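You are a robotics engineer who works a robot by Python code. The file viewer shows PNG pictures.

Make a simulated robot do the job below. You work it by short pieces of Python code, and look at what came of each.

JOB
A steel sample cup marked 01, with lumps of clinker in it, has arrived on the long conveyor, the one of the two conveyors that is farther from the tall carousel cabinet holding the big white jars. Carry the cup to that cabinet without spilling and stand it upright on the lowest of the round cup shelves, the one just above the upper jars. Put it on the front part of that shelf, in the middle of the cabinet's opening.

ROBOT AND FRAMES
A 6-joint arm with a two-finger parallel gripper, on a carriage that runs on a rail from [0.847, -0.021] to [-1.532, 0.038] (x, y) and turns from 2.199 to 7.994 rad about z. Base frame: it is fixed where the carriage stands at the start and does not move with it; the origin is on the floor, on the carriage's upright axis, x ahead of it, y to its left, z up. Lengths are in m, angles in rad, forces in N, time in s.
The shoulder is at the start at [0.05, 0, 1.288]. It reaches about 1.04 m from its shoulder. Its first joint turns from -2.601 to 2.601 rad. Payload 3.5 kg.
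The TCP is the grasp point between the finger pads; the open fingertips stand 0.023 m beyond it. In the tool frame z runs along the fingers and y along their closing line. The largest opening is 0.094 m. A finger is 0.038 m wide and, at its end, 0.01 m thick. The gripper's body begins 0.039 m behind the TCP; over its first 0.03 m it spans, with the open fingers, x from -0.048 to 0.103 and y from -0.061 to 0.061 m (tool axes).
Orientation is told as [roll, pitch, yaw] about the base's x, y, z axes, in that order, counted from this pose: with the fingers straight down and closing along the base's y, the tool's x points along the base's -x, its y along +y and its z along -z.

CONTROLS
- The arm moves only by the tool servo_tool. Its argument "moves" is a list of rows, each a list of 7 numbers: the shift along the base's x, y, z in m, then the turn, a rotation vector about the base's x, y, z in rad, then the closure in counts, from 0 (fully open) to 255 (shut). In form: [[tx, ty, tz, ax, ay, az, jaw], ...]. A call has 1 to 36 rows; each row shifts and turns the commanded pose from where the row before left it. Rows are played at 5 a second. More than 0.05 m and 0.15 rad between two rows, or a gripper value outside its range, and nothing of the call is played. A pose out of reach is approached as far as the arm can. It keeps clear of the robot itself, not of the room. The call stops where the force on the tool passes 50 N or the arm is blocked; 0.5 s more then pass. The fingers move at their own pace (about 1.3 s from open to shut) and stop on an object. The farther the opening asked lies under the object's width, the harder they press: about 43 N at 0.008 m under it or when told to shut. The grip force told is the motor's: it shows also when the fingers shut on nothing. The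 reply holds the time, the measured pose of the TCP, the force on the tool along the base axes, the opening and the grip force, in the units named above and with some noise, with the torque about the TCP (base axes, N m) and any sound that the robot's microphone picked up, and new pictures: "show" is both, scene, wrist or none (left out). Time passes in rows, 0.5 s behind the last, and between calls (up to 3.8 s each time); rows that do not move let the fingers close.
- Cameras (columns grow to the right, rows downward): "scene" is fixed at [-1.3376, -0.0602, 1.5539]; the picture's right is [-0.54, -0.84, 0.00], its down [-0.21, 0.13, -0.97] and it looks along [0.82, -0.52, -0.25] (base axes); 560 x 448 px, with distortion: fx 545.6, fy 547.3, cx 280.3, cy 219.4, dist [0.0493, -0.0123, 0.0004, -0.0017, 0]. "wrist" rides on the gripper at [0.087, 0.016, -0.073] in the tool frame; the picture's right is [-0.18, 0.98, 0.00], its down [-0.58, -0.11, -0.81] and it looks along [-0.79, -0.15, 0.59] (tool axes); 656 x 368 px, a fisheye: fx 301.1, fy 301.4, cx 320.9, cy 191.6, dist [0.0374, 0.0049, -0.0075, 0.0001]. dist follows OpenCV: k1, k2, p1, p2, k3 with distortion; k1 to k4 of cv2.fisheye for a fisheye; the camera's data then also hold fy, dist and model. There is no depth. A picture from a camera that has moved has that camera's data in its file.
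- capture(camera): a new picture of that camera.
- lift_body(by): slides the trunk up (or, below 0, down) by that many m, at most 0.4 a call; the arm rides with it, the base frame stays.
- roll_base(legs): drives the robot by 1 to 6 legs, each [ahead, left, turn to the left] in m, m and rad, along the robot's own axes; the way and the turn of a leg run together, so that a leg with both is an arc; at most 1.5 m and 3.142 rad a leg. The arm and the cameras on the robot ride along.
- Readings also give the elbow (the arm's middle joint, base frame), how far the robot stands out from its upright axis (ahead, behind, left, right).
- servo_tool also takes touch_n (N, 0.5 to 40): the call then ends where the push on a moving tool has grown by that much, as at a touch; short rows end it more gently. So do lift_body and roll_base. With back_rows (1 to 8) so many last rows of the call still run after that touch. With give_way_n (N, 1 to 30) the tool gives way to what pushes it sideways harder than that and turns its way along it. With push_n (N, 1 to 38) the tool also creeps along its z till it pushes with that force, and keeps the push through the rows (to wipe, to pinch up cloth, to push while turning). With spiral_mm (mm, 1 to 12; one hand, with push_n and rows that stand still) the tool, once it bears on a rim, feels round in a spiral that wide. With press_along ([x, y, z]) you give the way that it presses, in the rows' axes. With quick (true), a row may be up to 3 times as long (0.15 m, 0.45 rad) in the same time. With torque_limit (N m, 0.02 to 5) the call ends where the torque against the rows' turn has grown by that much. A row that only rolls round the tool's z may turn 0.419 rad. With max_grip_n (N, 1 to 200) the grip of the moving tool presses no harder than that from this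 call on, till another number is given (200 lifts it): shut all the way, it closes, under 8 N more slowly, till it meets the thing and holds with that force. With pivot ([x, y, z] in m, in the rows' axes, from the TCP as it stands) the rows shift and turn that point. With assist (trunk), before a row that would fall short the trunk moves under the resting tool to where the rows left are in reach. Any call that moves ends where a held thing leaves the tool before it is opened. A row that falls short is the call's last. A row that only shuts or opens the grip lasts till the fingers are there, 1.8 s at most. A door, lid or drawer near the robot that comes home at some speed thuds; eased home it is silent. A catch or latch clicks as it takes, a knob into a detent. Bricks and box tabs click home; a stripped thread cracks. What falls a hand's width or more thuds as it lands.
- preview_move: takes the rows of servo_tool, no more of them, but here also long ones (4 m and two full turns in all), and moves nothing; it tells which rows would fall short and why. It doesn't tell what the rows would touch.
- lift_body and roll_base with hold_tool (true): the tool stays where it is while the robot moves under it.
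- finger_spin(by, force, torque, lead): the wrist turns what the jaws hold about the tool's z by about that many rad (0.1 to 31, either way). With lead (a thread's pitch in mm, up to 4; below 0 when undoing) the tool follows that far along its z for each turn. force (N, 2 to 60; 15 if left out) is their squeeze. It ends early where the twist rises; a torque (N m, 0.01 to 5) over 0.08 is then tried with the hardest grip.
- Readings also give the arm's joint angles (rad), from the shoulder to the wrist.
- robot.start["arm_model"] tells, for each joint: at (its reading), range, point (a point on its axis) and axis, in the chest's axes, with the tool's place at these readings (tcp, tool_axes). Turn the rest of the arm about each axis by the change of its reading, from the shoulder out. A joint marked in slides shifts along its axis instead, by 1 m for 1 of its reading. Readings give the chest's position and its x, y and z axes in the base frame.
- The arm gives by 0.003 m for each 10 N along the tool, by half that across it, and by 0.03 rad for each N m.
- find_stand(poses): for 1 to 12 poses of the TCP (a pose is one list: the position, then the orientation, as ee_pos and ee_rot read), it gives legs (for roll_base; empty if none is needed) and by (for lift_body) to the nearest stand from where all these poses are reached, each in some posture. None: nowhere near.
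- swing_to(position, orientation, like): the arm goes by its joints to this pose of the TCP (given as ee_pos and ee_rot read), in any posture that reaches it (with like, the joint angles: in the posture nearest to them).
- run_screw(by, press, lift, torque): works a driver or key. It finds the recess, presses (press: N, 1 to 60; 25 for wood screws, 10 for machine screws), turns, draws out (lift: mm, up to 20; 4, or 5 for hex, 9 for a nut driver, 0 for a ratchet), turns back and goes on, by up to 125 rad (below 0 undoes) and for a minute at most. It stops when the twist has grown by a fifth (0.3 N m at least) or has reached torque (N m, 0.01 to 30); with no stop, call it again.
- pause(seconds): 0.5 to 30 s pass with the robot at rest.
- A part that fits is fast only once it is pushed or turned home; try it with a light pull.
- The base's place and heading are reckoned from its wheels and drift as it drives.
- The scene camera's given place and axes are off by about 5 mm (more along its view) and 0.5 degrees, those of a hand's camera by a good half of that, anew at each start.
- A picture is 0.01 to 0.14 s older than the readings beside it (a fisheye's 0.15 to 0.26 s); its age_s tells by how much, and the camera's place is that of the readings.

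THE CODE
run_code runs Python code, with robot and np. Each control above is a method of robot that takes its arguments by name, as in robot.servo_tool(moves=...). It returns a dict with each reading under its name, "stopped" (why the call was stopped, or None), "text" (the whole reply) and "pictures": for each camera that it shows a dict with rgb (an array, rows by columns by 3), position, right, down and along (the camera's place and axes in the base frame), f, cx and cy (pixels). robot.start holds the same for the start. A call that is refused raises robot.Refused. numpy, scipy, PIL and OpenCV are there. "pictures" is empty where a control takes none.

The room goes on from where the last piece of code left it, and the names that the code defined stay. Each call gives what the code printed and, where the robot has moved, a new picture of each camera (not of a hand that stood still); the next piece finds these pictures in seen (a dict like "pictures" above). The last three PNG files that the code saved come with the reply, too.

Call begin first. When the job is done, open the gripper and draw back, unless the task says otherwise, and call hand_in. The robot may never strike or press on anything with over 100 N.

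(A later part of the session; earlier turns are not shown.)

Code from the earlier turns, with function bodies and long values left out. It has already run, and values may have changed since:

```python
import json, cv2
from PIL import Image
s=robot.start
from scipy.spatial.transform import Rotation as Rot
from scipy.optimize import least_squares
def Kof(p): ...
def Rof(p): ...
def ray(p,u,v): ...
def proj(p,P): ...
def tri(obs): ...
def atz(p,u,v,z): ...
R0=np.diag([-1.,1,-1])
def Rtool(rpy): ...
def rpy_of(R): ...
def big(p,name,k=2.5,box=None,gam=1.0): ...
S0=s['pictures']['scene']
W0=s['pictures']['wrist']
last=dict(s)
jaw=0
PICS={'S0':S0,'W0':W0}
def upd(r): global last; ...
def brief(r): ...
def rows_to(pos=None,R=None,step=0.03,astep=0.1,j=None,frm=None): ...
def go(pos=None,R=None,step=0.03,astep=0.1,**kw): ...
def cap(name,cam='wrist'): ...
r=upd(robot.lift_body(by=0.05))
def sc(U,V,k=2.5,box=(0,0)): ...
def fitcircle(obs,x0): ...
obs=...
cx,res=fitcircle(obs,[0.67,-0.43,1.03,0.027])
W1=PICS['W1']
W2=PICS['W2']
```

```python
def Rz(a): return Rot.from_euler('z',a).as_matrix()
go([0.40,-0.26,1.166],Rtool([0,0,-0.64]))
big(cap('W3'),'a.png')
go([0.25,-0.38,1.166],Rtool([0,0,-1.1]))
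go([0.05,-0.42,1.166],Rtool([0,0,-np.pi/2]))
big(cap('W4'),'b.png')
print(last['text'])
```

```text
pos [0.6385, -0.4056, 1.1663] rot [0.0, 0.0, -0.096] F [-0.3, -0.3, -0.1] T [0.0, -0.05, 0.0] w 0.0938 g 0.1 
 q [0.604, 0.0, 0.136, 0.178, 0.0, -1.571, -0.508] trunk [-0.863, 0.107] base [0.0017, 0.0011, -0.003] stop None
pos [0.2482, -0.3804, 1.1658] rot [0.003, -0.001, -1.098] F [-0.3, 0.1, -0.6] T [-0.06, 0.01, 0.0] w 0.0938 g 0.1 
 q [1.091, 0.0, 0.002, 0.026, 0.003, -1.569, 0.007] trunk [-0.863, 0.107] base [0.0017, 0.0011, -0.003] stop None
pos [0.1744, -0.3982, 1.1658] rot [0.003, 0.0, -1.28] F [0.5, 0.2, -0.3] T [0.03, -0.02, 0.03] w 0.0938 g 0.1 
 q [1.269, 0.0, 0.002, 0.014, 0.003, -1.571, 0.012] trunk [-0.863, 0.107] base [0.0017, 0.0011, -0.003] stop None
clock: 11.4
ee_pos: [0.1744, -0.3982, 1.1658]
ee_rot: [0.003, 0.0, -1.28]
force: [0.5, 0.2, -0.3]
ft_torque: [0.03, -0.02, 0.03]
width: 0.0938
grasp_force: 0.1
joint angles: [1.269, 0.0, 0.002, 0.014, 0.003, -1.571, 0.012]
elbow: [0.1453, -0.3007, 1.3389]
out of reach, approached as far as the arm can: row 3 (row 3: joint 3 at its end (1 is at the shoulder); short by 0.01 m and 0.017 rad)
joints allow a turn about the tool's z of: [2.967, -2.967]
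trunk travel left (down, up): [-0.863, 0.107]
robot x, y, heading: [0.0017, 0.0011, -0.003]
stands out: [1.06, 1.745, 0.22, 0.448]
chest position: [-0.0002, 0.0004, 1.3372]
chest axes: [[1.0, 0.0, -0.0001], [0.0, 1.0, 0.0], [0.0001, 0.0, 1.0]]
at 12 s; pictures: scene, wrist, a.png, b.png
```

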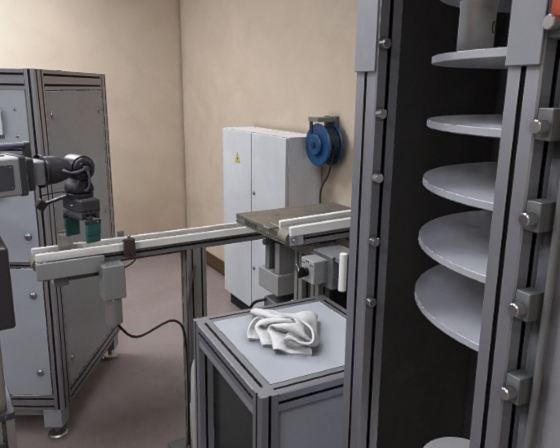

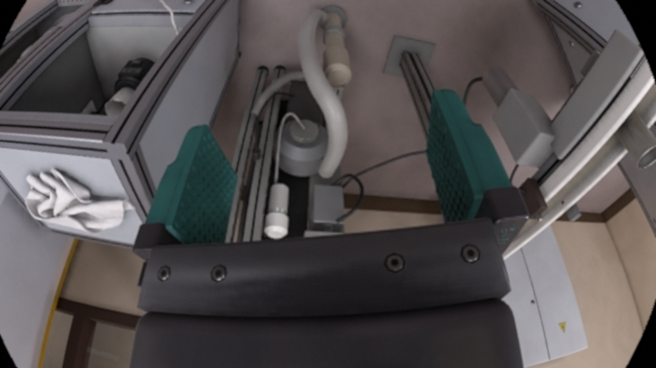

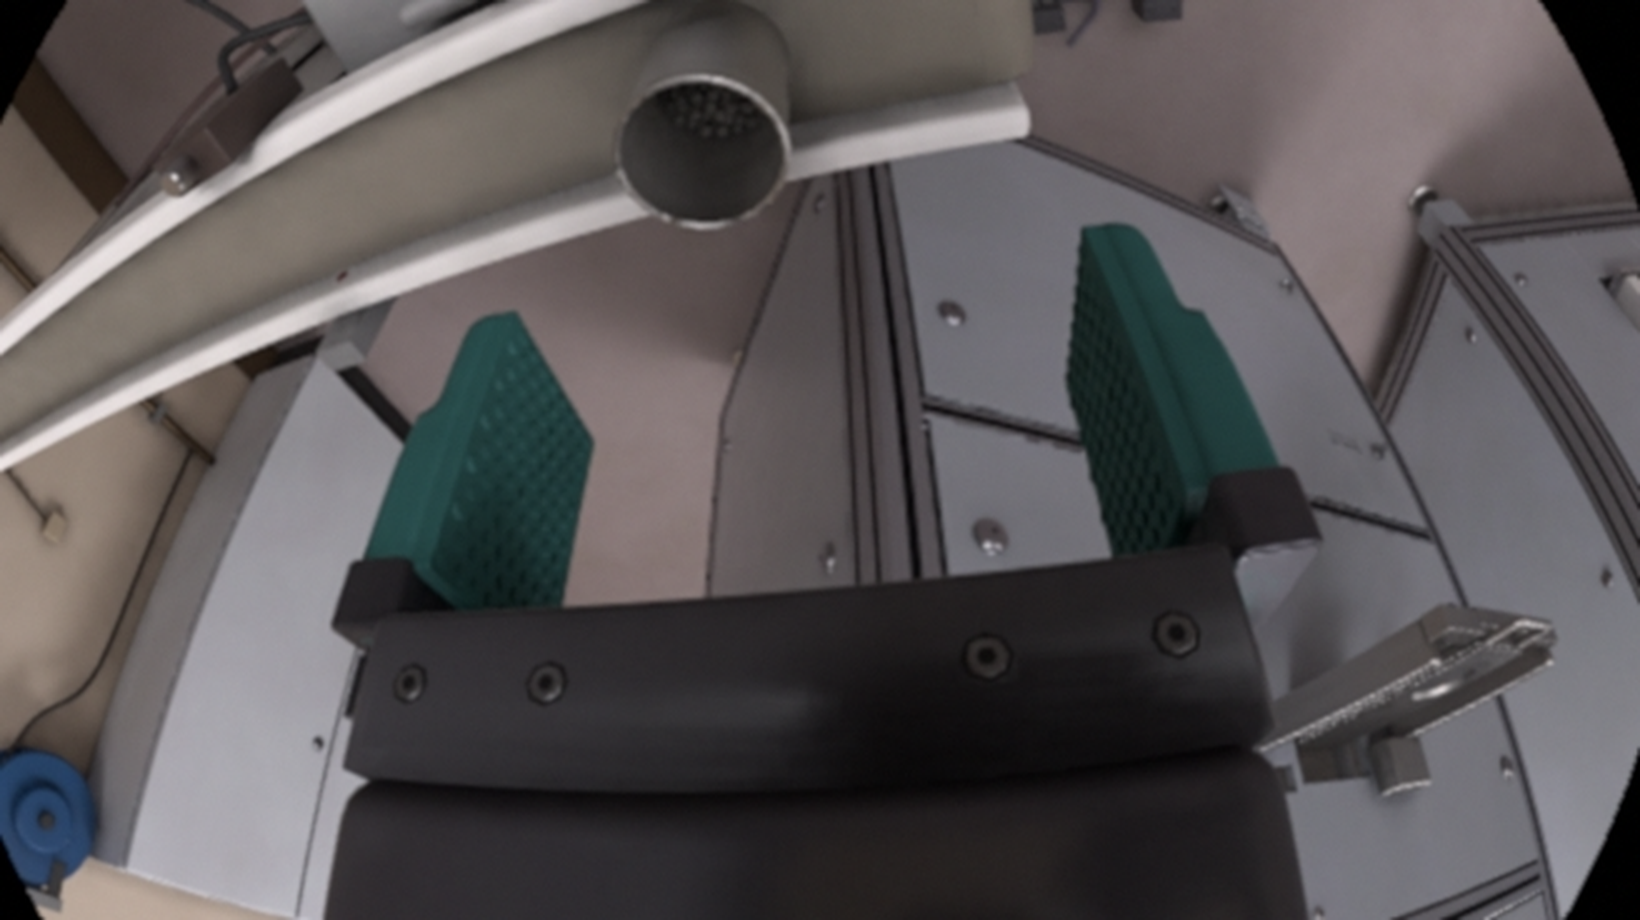

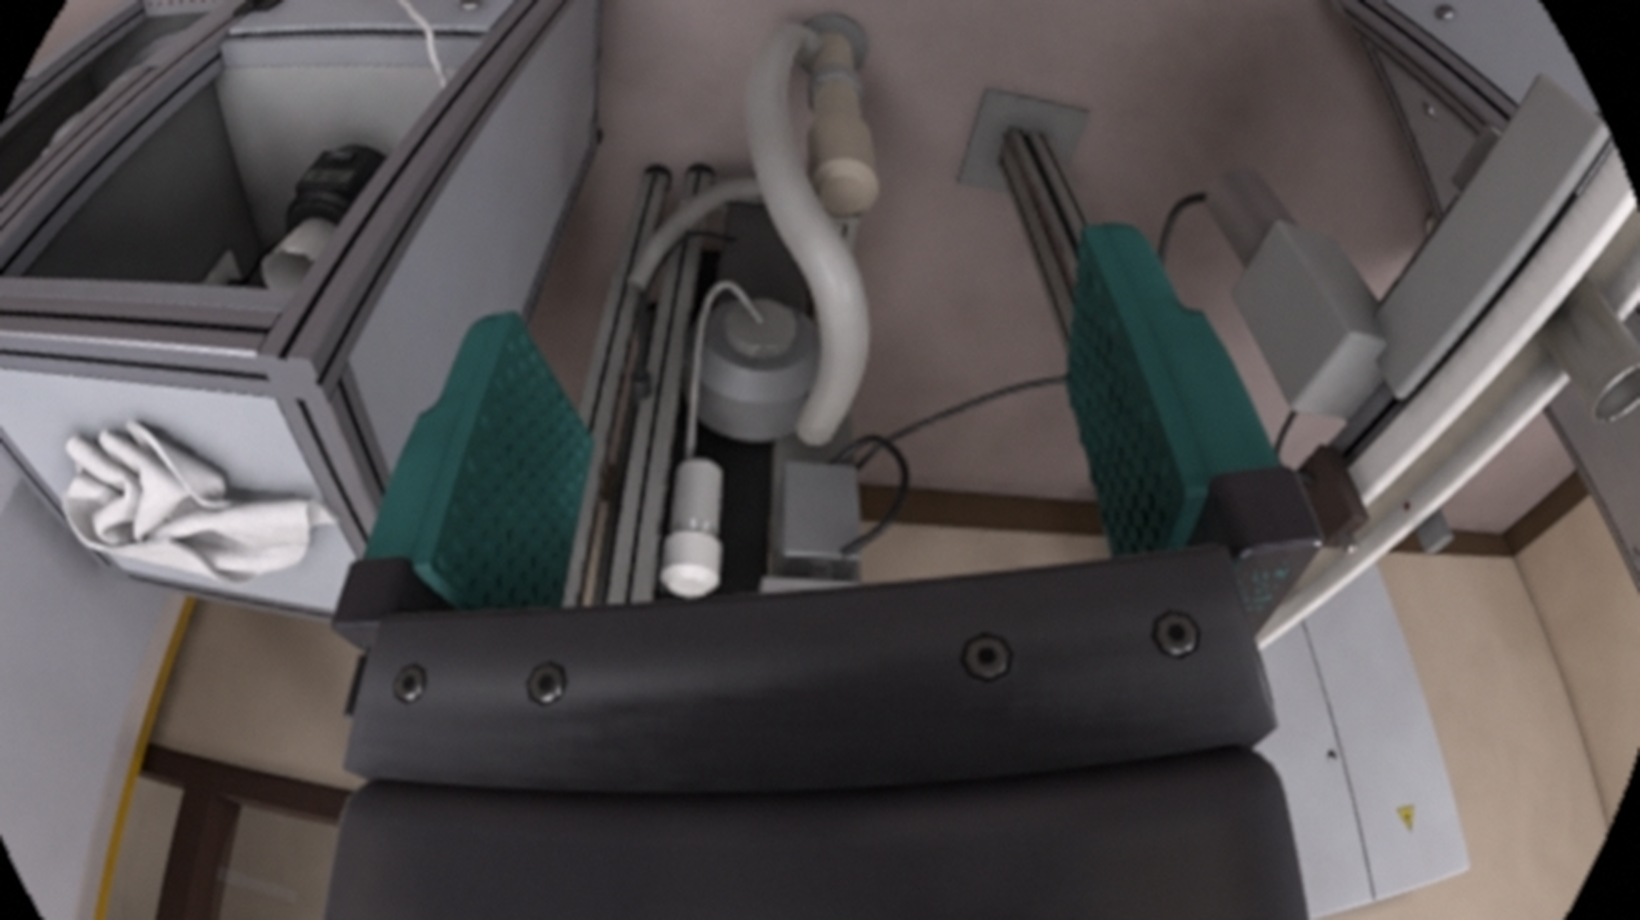

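```python
def go(pos=None,R=None,step=0.02,astep=0.08,tries=3,**kw):
    for t in range(tries):
        rows=rows_to(pos,R,step,astep); short=False
        for i in range(0,len(rows),36):
            r=upd(robot.servo_tool(moves=rows[i:i+36],**kw))
            ex=[l for l in r['text'].split('\n') if 'reach' in l or 'sound' in l or 'short' in l or 'touch' in l]
            if ex: print('  !!',ex)
            if any('short' in l for l in ex): short=True;break
            if r['stopped']: break
        if r['stopped'] or not short: break
    brief(r); return r
W4=PICS['W4']
print('table corner',tri([(S0,195+5.5,319-3),(W4,*sc(293,365))]))
go([0.05,-0.45,1.166],Rtool([0,0,-np.pi/2]))
go(None,Rtool([0,0,-2.6]))
big(cap('W5'),'a.png')
go(None,Rtool([0,-0.5,-2.6])) if False else None
```

```text
table corner (array([-0.1047, -0.5976,  0.9589]), [array([ 0.8, -1. ]), array([ 0. , -2.1])])
pos [0.0492, -0.447, 1.1666] rot [-0.002, -0.001, -1.57] F [0.4, 0.6, 0.2] T [0.0, 0.0, 0.02] w 0.0938 g 0.0 
 q [1.573, 0.0, 0.017, 0.03, -0.002, -1.571, -0.002] trunk [-0.863, 0.107] base [0.0017, 0.0011, -0.003] stop None
pos [0.0494, -0.4461, 1.1656] rot [-0.005, 0.0, -2.602] F [0.6, 0.9, 0.2] T [0.0, -0.01, 0.0] w 0.0938 g 0.0 
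 q [1.571, 0.0, 0.017, 0.03, -0.002, -1.576, 1.031] trunk [-0.863, 0.107] base [0.0017, 0.0011, -0.003] stop None
at 18 s; pictures: scene, wrist, a.png
```

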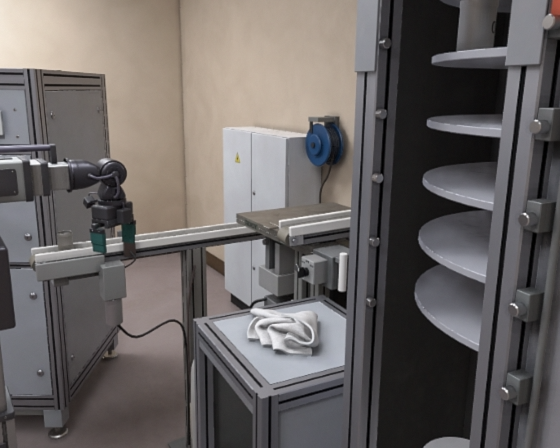

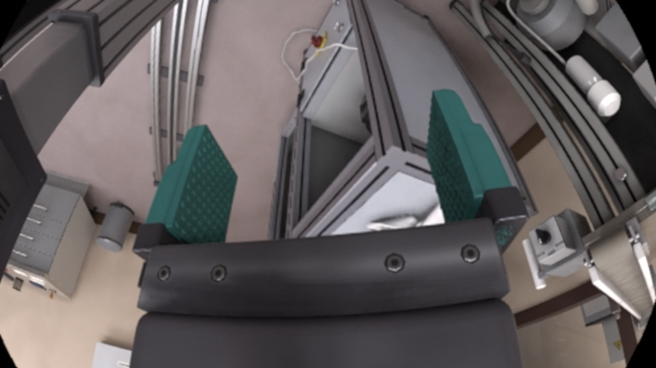

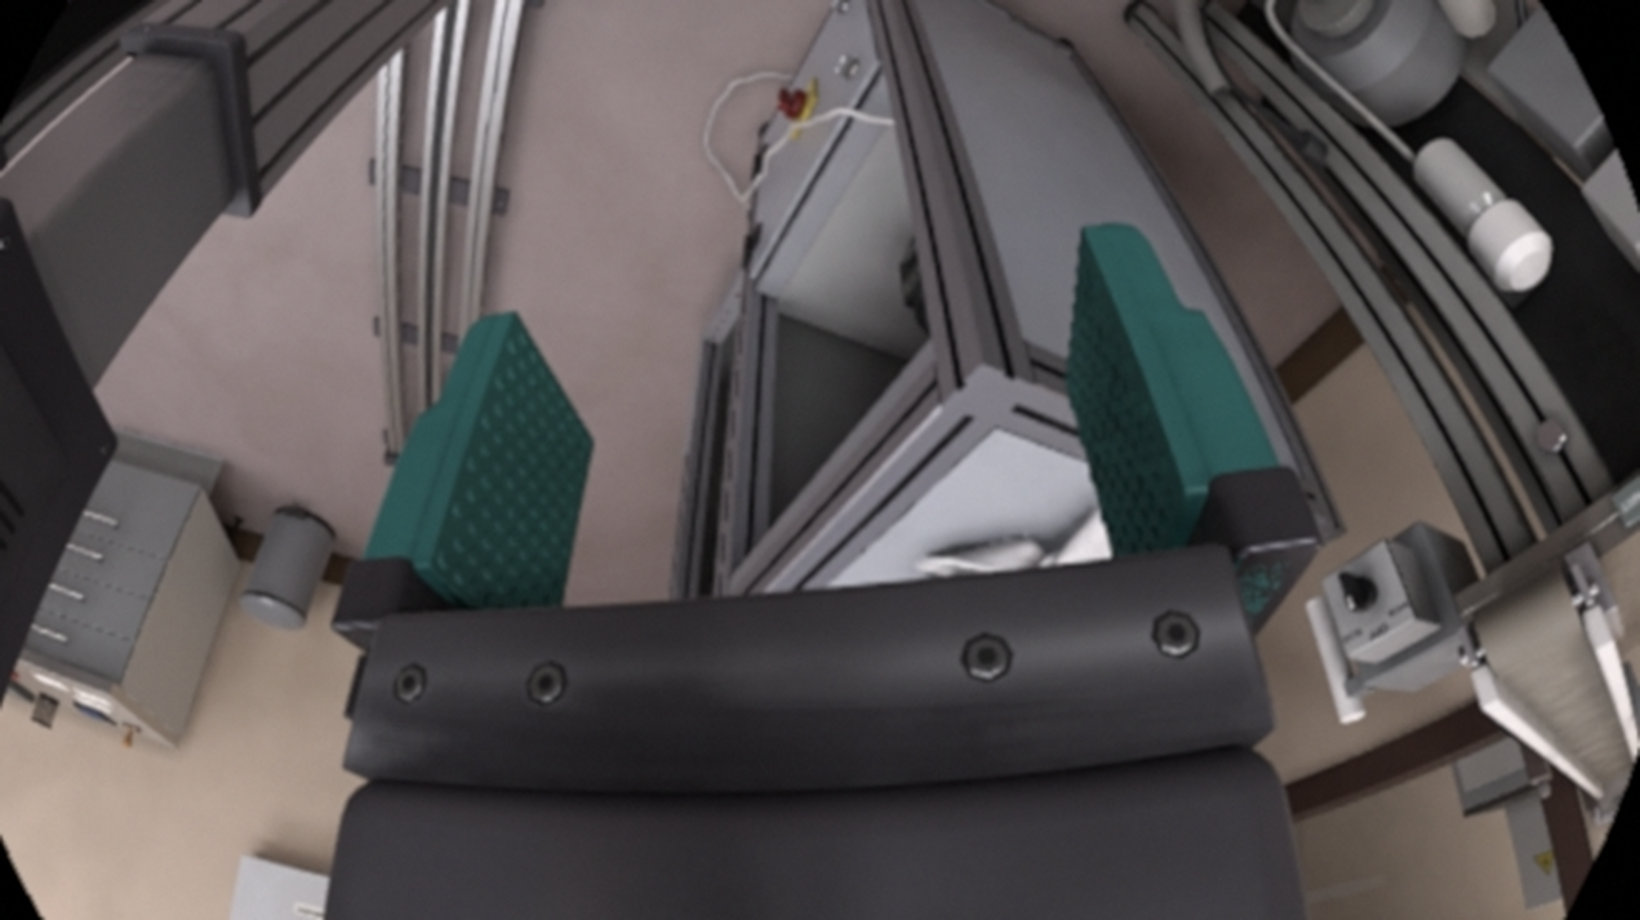

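```python
T0=np.array([[0,0,1],[0,1,0],[-1,0,0.]])
def Rx(a): return Rot.from_euler('x',a).as_matrix()
def Ry(a): return Rot.from_euler('y',a).as_matrix()
def chest(r=None):
    r=r or last
    return np.array(r['chest position']),np.array(r['chest axes']).T
def qnow():
    q=last['joint angles']; return np.array([q[0],0.4+q[2]+q[3],q[4],q[5],q[6]])
def fk(q,ch=None):
    c,A=ch or chest()
    Ra=A@Rz(-q[0]); W=c+A@np.array([0.05,0,0])+Ra[:,0]*q[1]
    R=Ra@Rx(q[2])@Ry(-q[3])@T0@Rz(q[4])
    return W+0.172*R[:,2],R
print(fk(qnow())[0],last['ee_pos'],rpy_of(fk(qnow())[1]),last['ee_rot'])
def qrows(q1,step=0.02,astep=0.08):
    q0=qnow();q1=np.array(q1,float)
    ts=np.linspace(0,1,101);P=[fk(q0+(q1-q0)*t) for t in ts]
    dm=max(np.linalg.norm(P[i+1][0]-P[i][0]) for i in range(100))*100
    am=max(Rot.from_matrix(P[i+1][1]@P[i][1].T).magnitude() for i in range(100))*100
    n=int(max(1,np.ceil(dm/step),np.ceil(am/astep),np.ceil(np.abs(q1-q0).max()/astep)))
    P=[fk(q0+(q1-q0)*t) for t in np.linspace(0,1,n+1)]
    P[0]=(np.array(last['ee_pos']),Rtool(last['ee_rot']))
    return [[*map(float,P[i+1][0]-P[i][0]),*map(float,Rot.from_matrix(P[i+1][1]@P[i][1].T).as_rotvec()),jaw] for i in range(n)]
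def play(rows,**kw):
    for i in range(0,len(rows),36):
        r=upd(robot.servo_tool(moves=rows[i:i+36],**kw))
        ex=[l for l in r['text'].split('\n') if 'reach' in l or 'sound' in l or 'short' in l or 'touch' in l]
        if ex: print('  !!',ex)
        if r['stopped'] or any('short' in l for l in ex): break
    brief(r);return r
def goq(q1,step=0.02,astep=0.08,**kw): return play(qrows(q1,step,astep),**kw)
goq([2.0,0.44,0,-np.pi/2,0.3])
goq([2.3,0.44,0,-0.85,0.2])
big(cap('W6'),'a.png')
```

```text
[ 0.0493 -0.4457  1.1652] [0.0494, -0.4461, 1.1656] [-0.0055  0.001  -2.602 ] [-0.005, 0.0, -2.602]
  !! ["out of reach, approached as far as the arm can: row 9 (row 9: the arm would meet the robot's body; short by 0.009 m and 0.017 rad)"]
pos [-0.106, -0.4114, 1.1649] rot [0.0, 0.006, -2.343] F [0.4, -0.3, 0.1] T [-0.01, -0.02, -0.01] w 0.0938 g 0.1 
 q [1.937, 0.0, 0.016, 0.026, 0.002, -1.576, 0.405] trunk [-0.863, 0.107] base [0.0017, 0.0011, -0.003] stop None
  !! ["out of reach, approached as far as the arm can: row 1 (row 1: the arm would meet the robot's body; short by 0.019 m and 0.07 rad)"]
pos [-0.1061, -0.4112, 1.1649] rot [-0.001, 0.005, -2.345] F [-0.7, 0.4, -0.6] T [-0.01, 0.0, -0.02] w 0.0938 g 0.0 
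 q [1.937, 0.0, 0.016, 0.026, 0.002, -1.576, 0.407] trunk [-0.863, 0.107] base [0.0017, 0.0011, -0.003] stop None
at 21 s; pictures: scene, wrist, a.png
```

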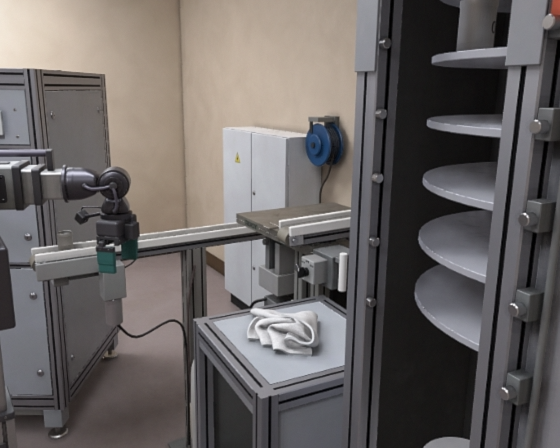

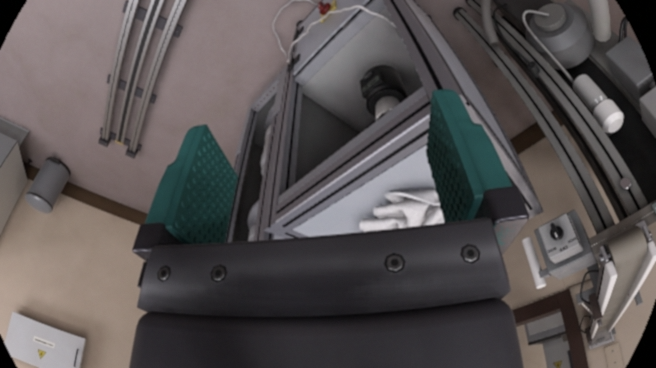

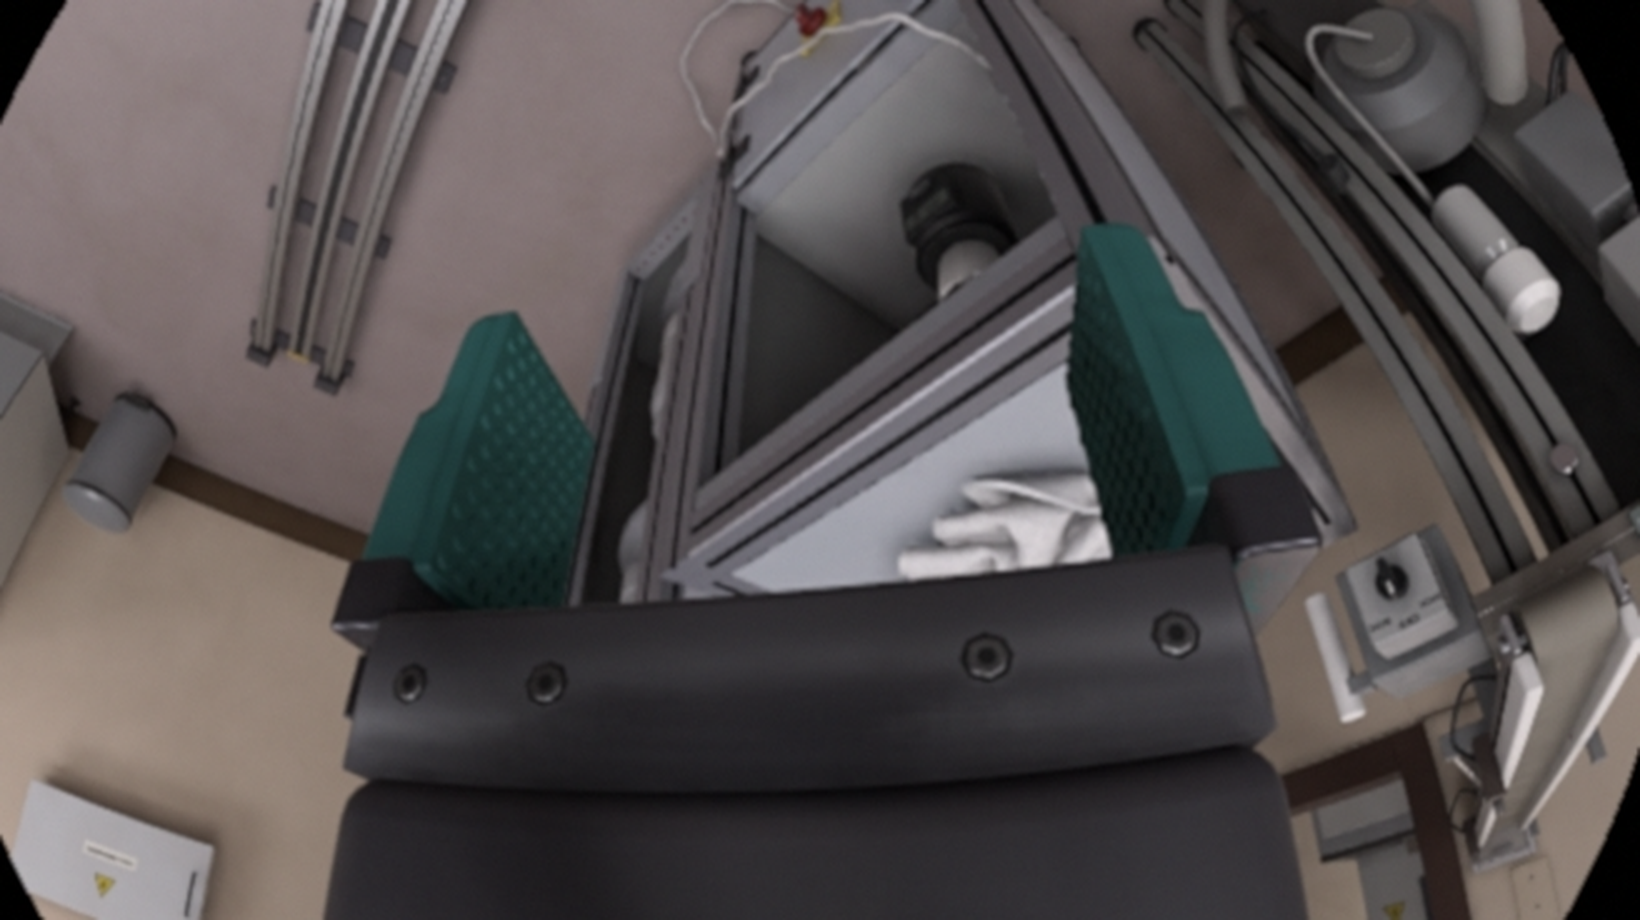

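```python
def qfor(q0,L,R,near=None):
    c,A=chest(); M=(A@Rz(-q0)).T@R@T0.T   # Rx(q4) Ry(-q5) Rx(q6)
    a,b,cc=Rot.from_matrix(M).as_euler('XYX')
    w=lambda x:(x+np.pi)%(2*np.pi)-np.pi
    sols=[np.array([q0,L,a,-b,cc]),np.array([q0,L,w(a+np.pi),b,w(cc+np.pi)])]
    near=qnow() if near is None else near
    sols.sort(key=lambda q:np.abs(q-near).sum())
    return sols[0]
q=qfor(1.8,0.44,Rtool([0,-0.8,-2.5]));print(q,fk(q))
goq(q)
big(cap('W6'),'a.png')
```

```text
[ 1.8     0.44   -0.5857 -0.99    0.8797] (array([-0.1492, -0.5019,  1.2174]), array([[ 0.5582,  0.5985, -0.5747],
       [ 0.417 , -0.8011, -0.4293],
       [-0.7174,  0.    , -0.6967]]))
pos [-0.1513, -0.5018, 1.217] rot [0.006, -0.802, -2.502] F [0.1, -0.4, 0.2] T [0.01, -0.01, -0.01] w 0.0938 g 0.0 
 q [1.808, 0.0, 0.014, 0.024, -0.579, -0.981, 0.871] trunk [-0.863, 0.107] base [0.0017, 0.0011, -0.003] stop None
at 24 s; pictures: scene, wrist, a.png
```

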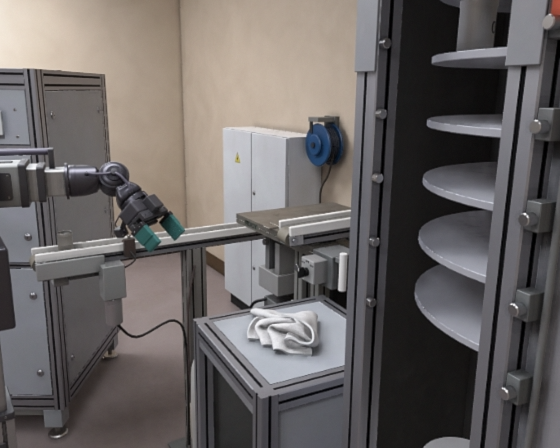

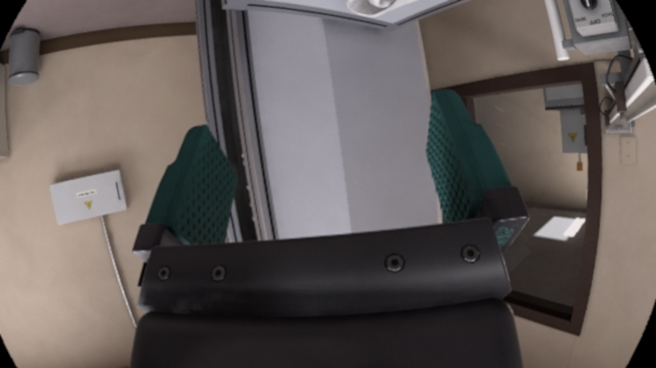

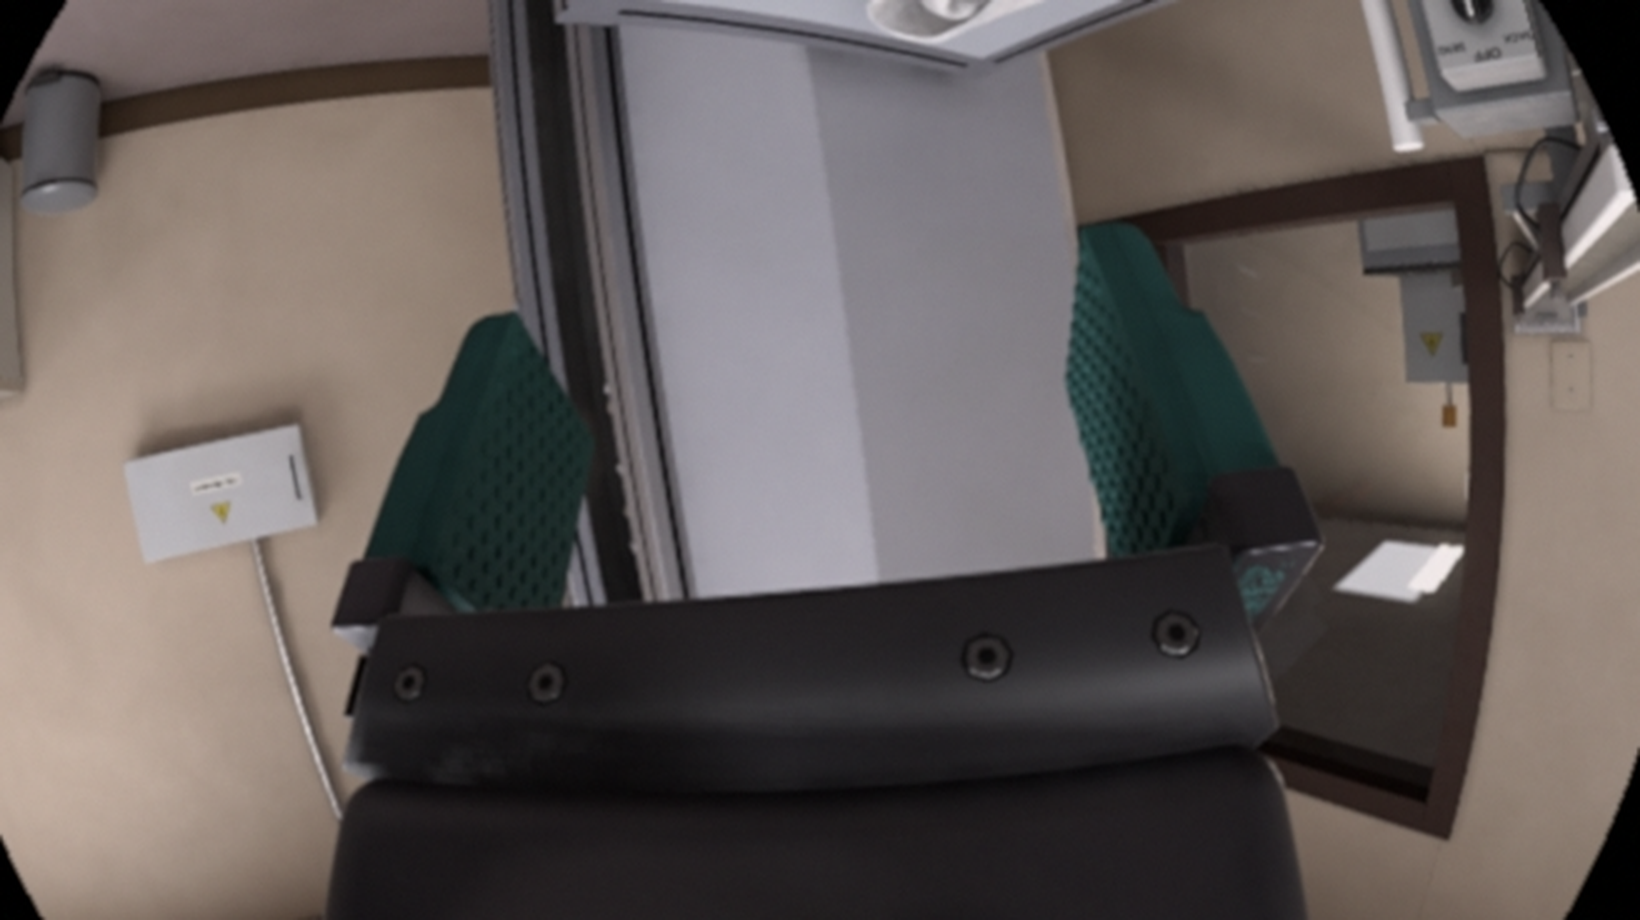

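```python
W6=PICS['W6']
for a,b in [((371,302),(608,388)),((374,242),(620,468)),((377,178),(634,548))]:
    print(tri([(S0,a[0]+5.5,a[1]-3),(W6,*sc(*b))]))
print('table near corner',tri([(S0,258+5.5,398-3),(W6,*sc(557,20))]))
for U,V in [(490,30),(500,200),(515,300)]:
    d=ray(W6,*sc(U,V));print(W6['position'],d,[W6['position']+d*(x-W6['position'][0])/d[0] for x in (-0.9,-1.0)])
```

```text
(array([-0.7331, -0.6236,  1.2106]), [array([-1.1,  4.1]), array([1.7, 2.4])])
(array([-0.7333, -0.6247,  1.2973]), [array([-1.1, 11.8]), array([3.3, 7.2])])
(array([-0.7422, -0.6237,  1.3882]), [array([ 2. , 19.5]), array([ 3. , 11.8])])
table near corner (array([-0.5087, -0.5528,  0.9577]), [array([ 2.3, -2.1]), array([-3. , -1.9])])
[-0.0525 -0.4445  1.2046] [-0.8796 -0.1336 -0.4566] [array([-0.9   , -0.5732,  0.7647]), array([-1.    , -0.5884,  0.7128])]
[-0.0525 -0.4445  1.2046] [-0.956  -0.1401 -0.2577] [array([-0.9   , -0.5687,  0.9761]), array([-1.    , -0.5833,  0.9492])]
[-0.0525 -0.4445  1.2046] [-0.9803 -0.1476 -0.1312] [array([-0.9   , -0.5721,  1.0912]), array([-1.    , -0.5872,  1.0778])]
at 24 s; pictures: none, as the robot has not moved
```

```python
goq([1.25,0.425,0,-np.pi/2,0.3])
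r=upd(robot.roll_base(legs=[[-0.5,0.0124,0]]));print(r['text'])
big(cap('W7'),'a.png')
```

```text
!! ['out of reach, approached as far as the arm can: row 16 (row 16: joint 3 at its end (1 is at the shoulder); short by 0.01 m and 0.035 rad)']
pos [0.1295, -0.4395, 1.1683] rot [-0.057, -0.146, -1.75] F [0.5, -0.5, 0.2] T [0.0, 0.03, -0.01] w 0.0938 g 0.1 
 q [1.351, 0.0, 0.009, 0.017, -0.108, -1.461, 0.408] trunk [-0.863, 0.107] base [0.0017, 0.0011, -0.003] stop None
clock: 30.9
ee_pos: [-0.366, -0.4281, 1.1681]
ee_rot: [-0.057, -0.143, -1.751]
force: [-0.3, -0.9, -0.1]
ft_torque: [0.03, -0.02, 0.0]
width: 0.0938
grasp_force: 0.0
joint angles: [1.349, 0.0, 0.009, 0.017, -0.108, -1.461, 0.41]
elbow: [-0.375, -0.3061, 1.3374]
trunk travel left (down, up): [-0.862, 0.108]
robot x, y, heading: [-0.4933, 0.0135, -0.002]
stands out: [1.555, 1.25, 0.22, 0.483]
chest position: [-0.4952, 0.0118, 1.3361]
chest axes: [[1.0, -0.0016, 0.0003], [0.0016, 1.0, 0.0004], [-0.0003, -0.0004, 1.0]]
at 31 s; pictures: scene, wrist, a.png
```

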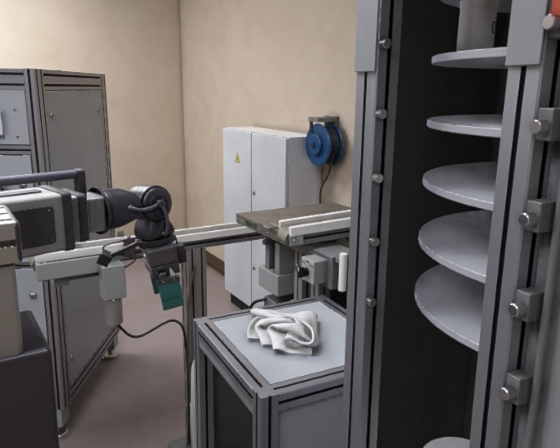

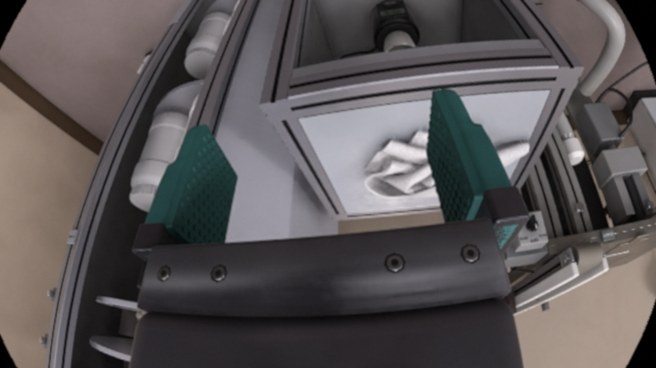

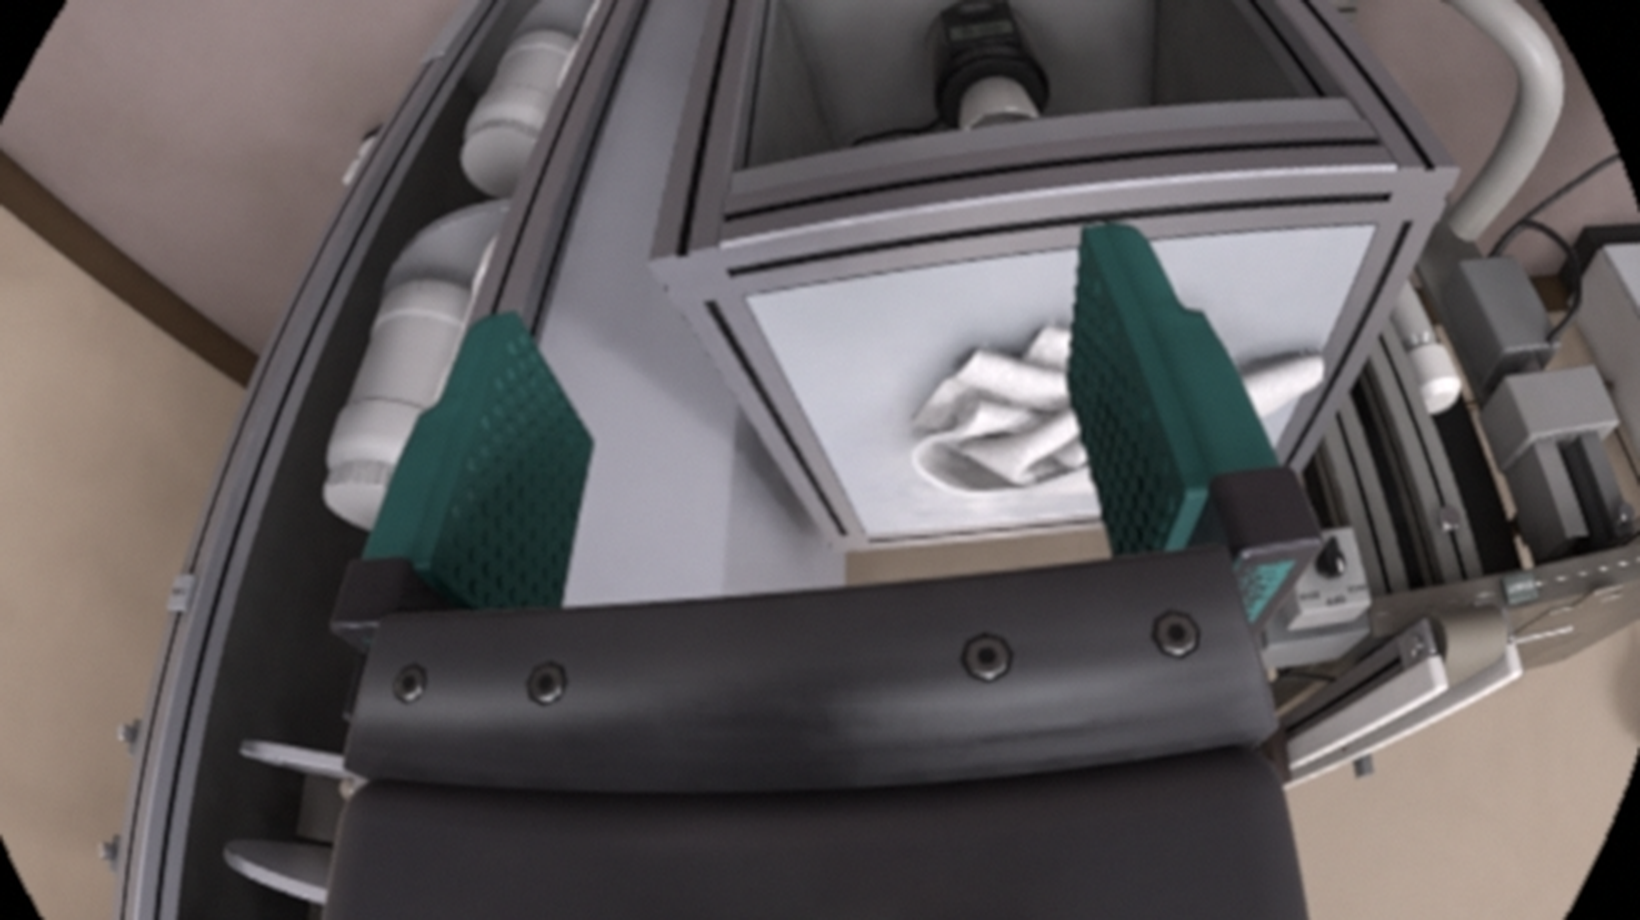

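```python
goq([1.2,0.46,0,-np.pi/2,0.3])
goq([0.85,0.46,0,-np.pi/2,0.7])
r=upd(robot.roll_base(legs=[[-0.5,0.0124,0]]));brief(r)
r=upd(robot.lift_body(by=0.09));brief(r)
q=qfor(0.85,0.46,Rtool([0,-0.4,-2.0]));print(q,fk(q)[0])
goq(q)
big(cap('W8'),'a.png',gam=0.7)
```

```text
!! ["out of reach, approached as far as the arm can: row 2 (row 2: the arm can't take that pose from this posture; short by 0.009 m and 0.035 rad)"]
pos [-0.3417, -0.4244, 1.167] rot [-0.039, -0.101, -1.678] F [-0.1, -0.3, -0.2] T [-0.02, -0.02, 0.01] w 0.0938 g 0.0 
 q [1.306, 0.0, 0.012, 0.023, -0.073, -1.491, 0.374] trunk [-0.862, 0.108] base [-0.4937, 0.0135, -0.002] stop None
pos [-0.1423, -0.334, 1.1657] rot [-0.003, 0.001, -1.554] F [-0.1, -0.2, -1.4] T [0.0, -0.01, 0.03] w 0.0938 g 0.0 
 q [0.848, 0.0, 0.026, 0.035, -0.003, -1.573, 0.703] trunk [-0.862, 0.108] base [-0.4937, 0.0135, -0.002] stop None
pos [-0.6521, -0.3245, 1.1641] rot [-0.004, 0.002, -1.563] F [-0.2, -0.3, 0.1] T [0.03, 0.02, 0.0] w 0.0938 g 0.1 
 q [0.85, 0.0, 0.026, 0.035, -0.002, -1.573, 0.703] trunk [-0.862, 0.108] base [-1.0013, 0.0258, -0.011] stop None
pos [-0.6526, -0.3232, 1.2569] rot [-0.004, 0.0, -1.563] F [-0.5, 0.4, 0.4] T [0.02, -0.01, -0.06] w 0.0938 g 0.1 
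 q [0.85, 0.0, 0.026, 0.035, -0.002, -1.573, 0.702] trunk [-0.952, 0.018] base [-1.0018, 0.0259, -0.011] stop None
[ 0.85    0.46   -0.3668 -1.4075  1.1702] [-0.6808 -0.3857  1.2701]
pos [-0.682, -0.3861, 1.2681] rot [0.005, -0.396, -1.996] F [-0.6, -1.1, -1.0] T [0.0, 0.0, 0.01] w 0.0938 g 0.2 
 q [0.857, 0.0, 0.026, 0.035, -0.36, -1.403, 1.159] trunk [-0.952, 0.018] base [-1.0018, 0.0259, -0.011] stop None
at 42 s; pictures: scene, wrist, a.png
```

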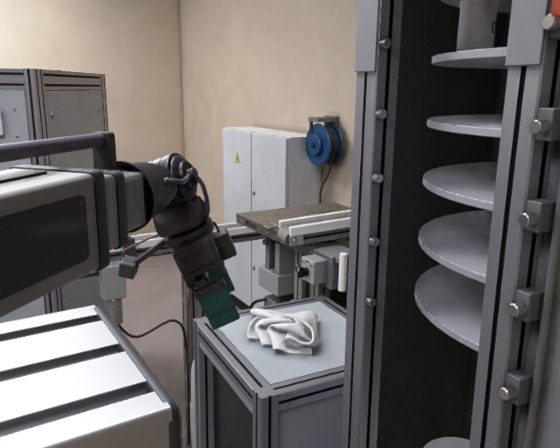

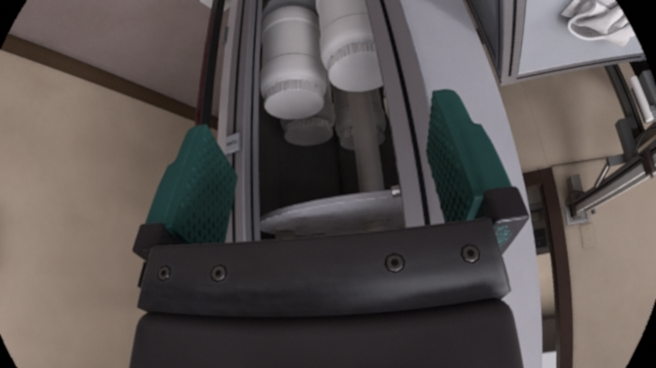

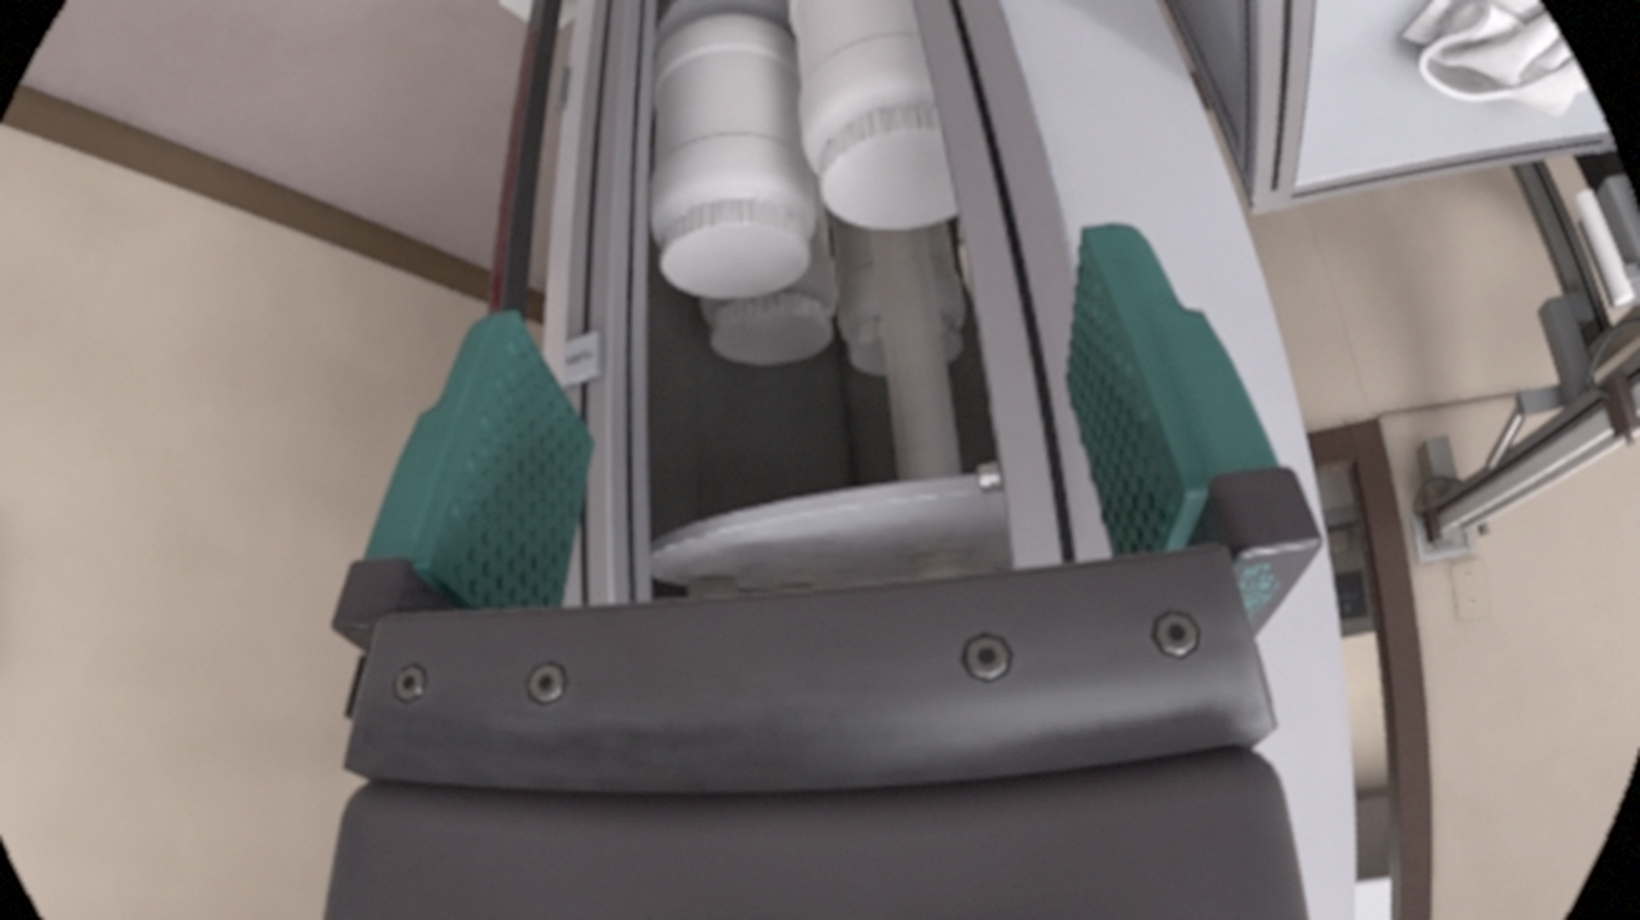

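```python
q=qfor(0.85,0.46,Rtool([0,-0.75,-2.0]));print(q,fk(q)[0])
goq(q)
big(cap('W9'),'a.png',gam=0.7)
q=qfor(1.45,0.44,Rtool([0,-0.0,-1.6]));print(q,fk(q)[0])
q=qfor(0.85,0.46,Rtool([0,-0.6,-1.6]));print(q,fk(q)[0])
goq(q)
r=upd(robot.roll_base(legs=[[-0.2,0.005,0]]));brief(r)
big(cap('W10'),'b.png',gam=0.7)
```

```text
[ 0.85    0.46   -0.7023 -1.2821  1.2463] [-0.7006 -0.4305  1.3015]
pos [-0.6983, -0.4303, 1.3016] rot [0.001, -0.752, -2.001] F [0.1, 0.8, -0.3] T [-0.02, -0.01, -0.01] w 0.0938 g 0.1 
 q [0.845, 0.0, 0.026, 0.035, -0.707, -1.286, 1.253] trunk [-0.952, 0.018] base [-1.0018, 0.0259, -0.011] stop None
[ 1.45    0.44    0.     -1.5708  0.1399] [-0.9034 -0.4126  1.2553]
[ 0.85    0.46   -0.4322 -1.1406  0.8357] [-0.6548 -0.421   1.2853]
pos [-0.6541, -0.4224, 1.2852] rot [-0.005, -0.602, -1.598] F [-0.1, 0.5, 0.3] T [-0.01, -0.01, 0.01] w 0.0938 g 0.0 
 q [0.848, 0.0, 0.026, 0.035, -0.438, -1.143, 0.84] trunk [-0.952, 0.018] base [-1.0018, 0.0259, -0.011] stop None
pos [-0.8549, -0.4204, 1.2845] rot [-0.004, -0.603, -1.604] F [-0.2, -0.6, -0.1] T [-0.02, 0.01, 0.02] w 0.0938 g 0.0 
 q [0.85, 0.0, 0.026, 0.035, -0.438, -1.143, 0.84] trunk [-0.952, 0.018] base [-1.2029, 0.029, -0.011] stop None
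at 49 s; pictures: scene, wrist, a.png, b.png
```

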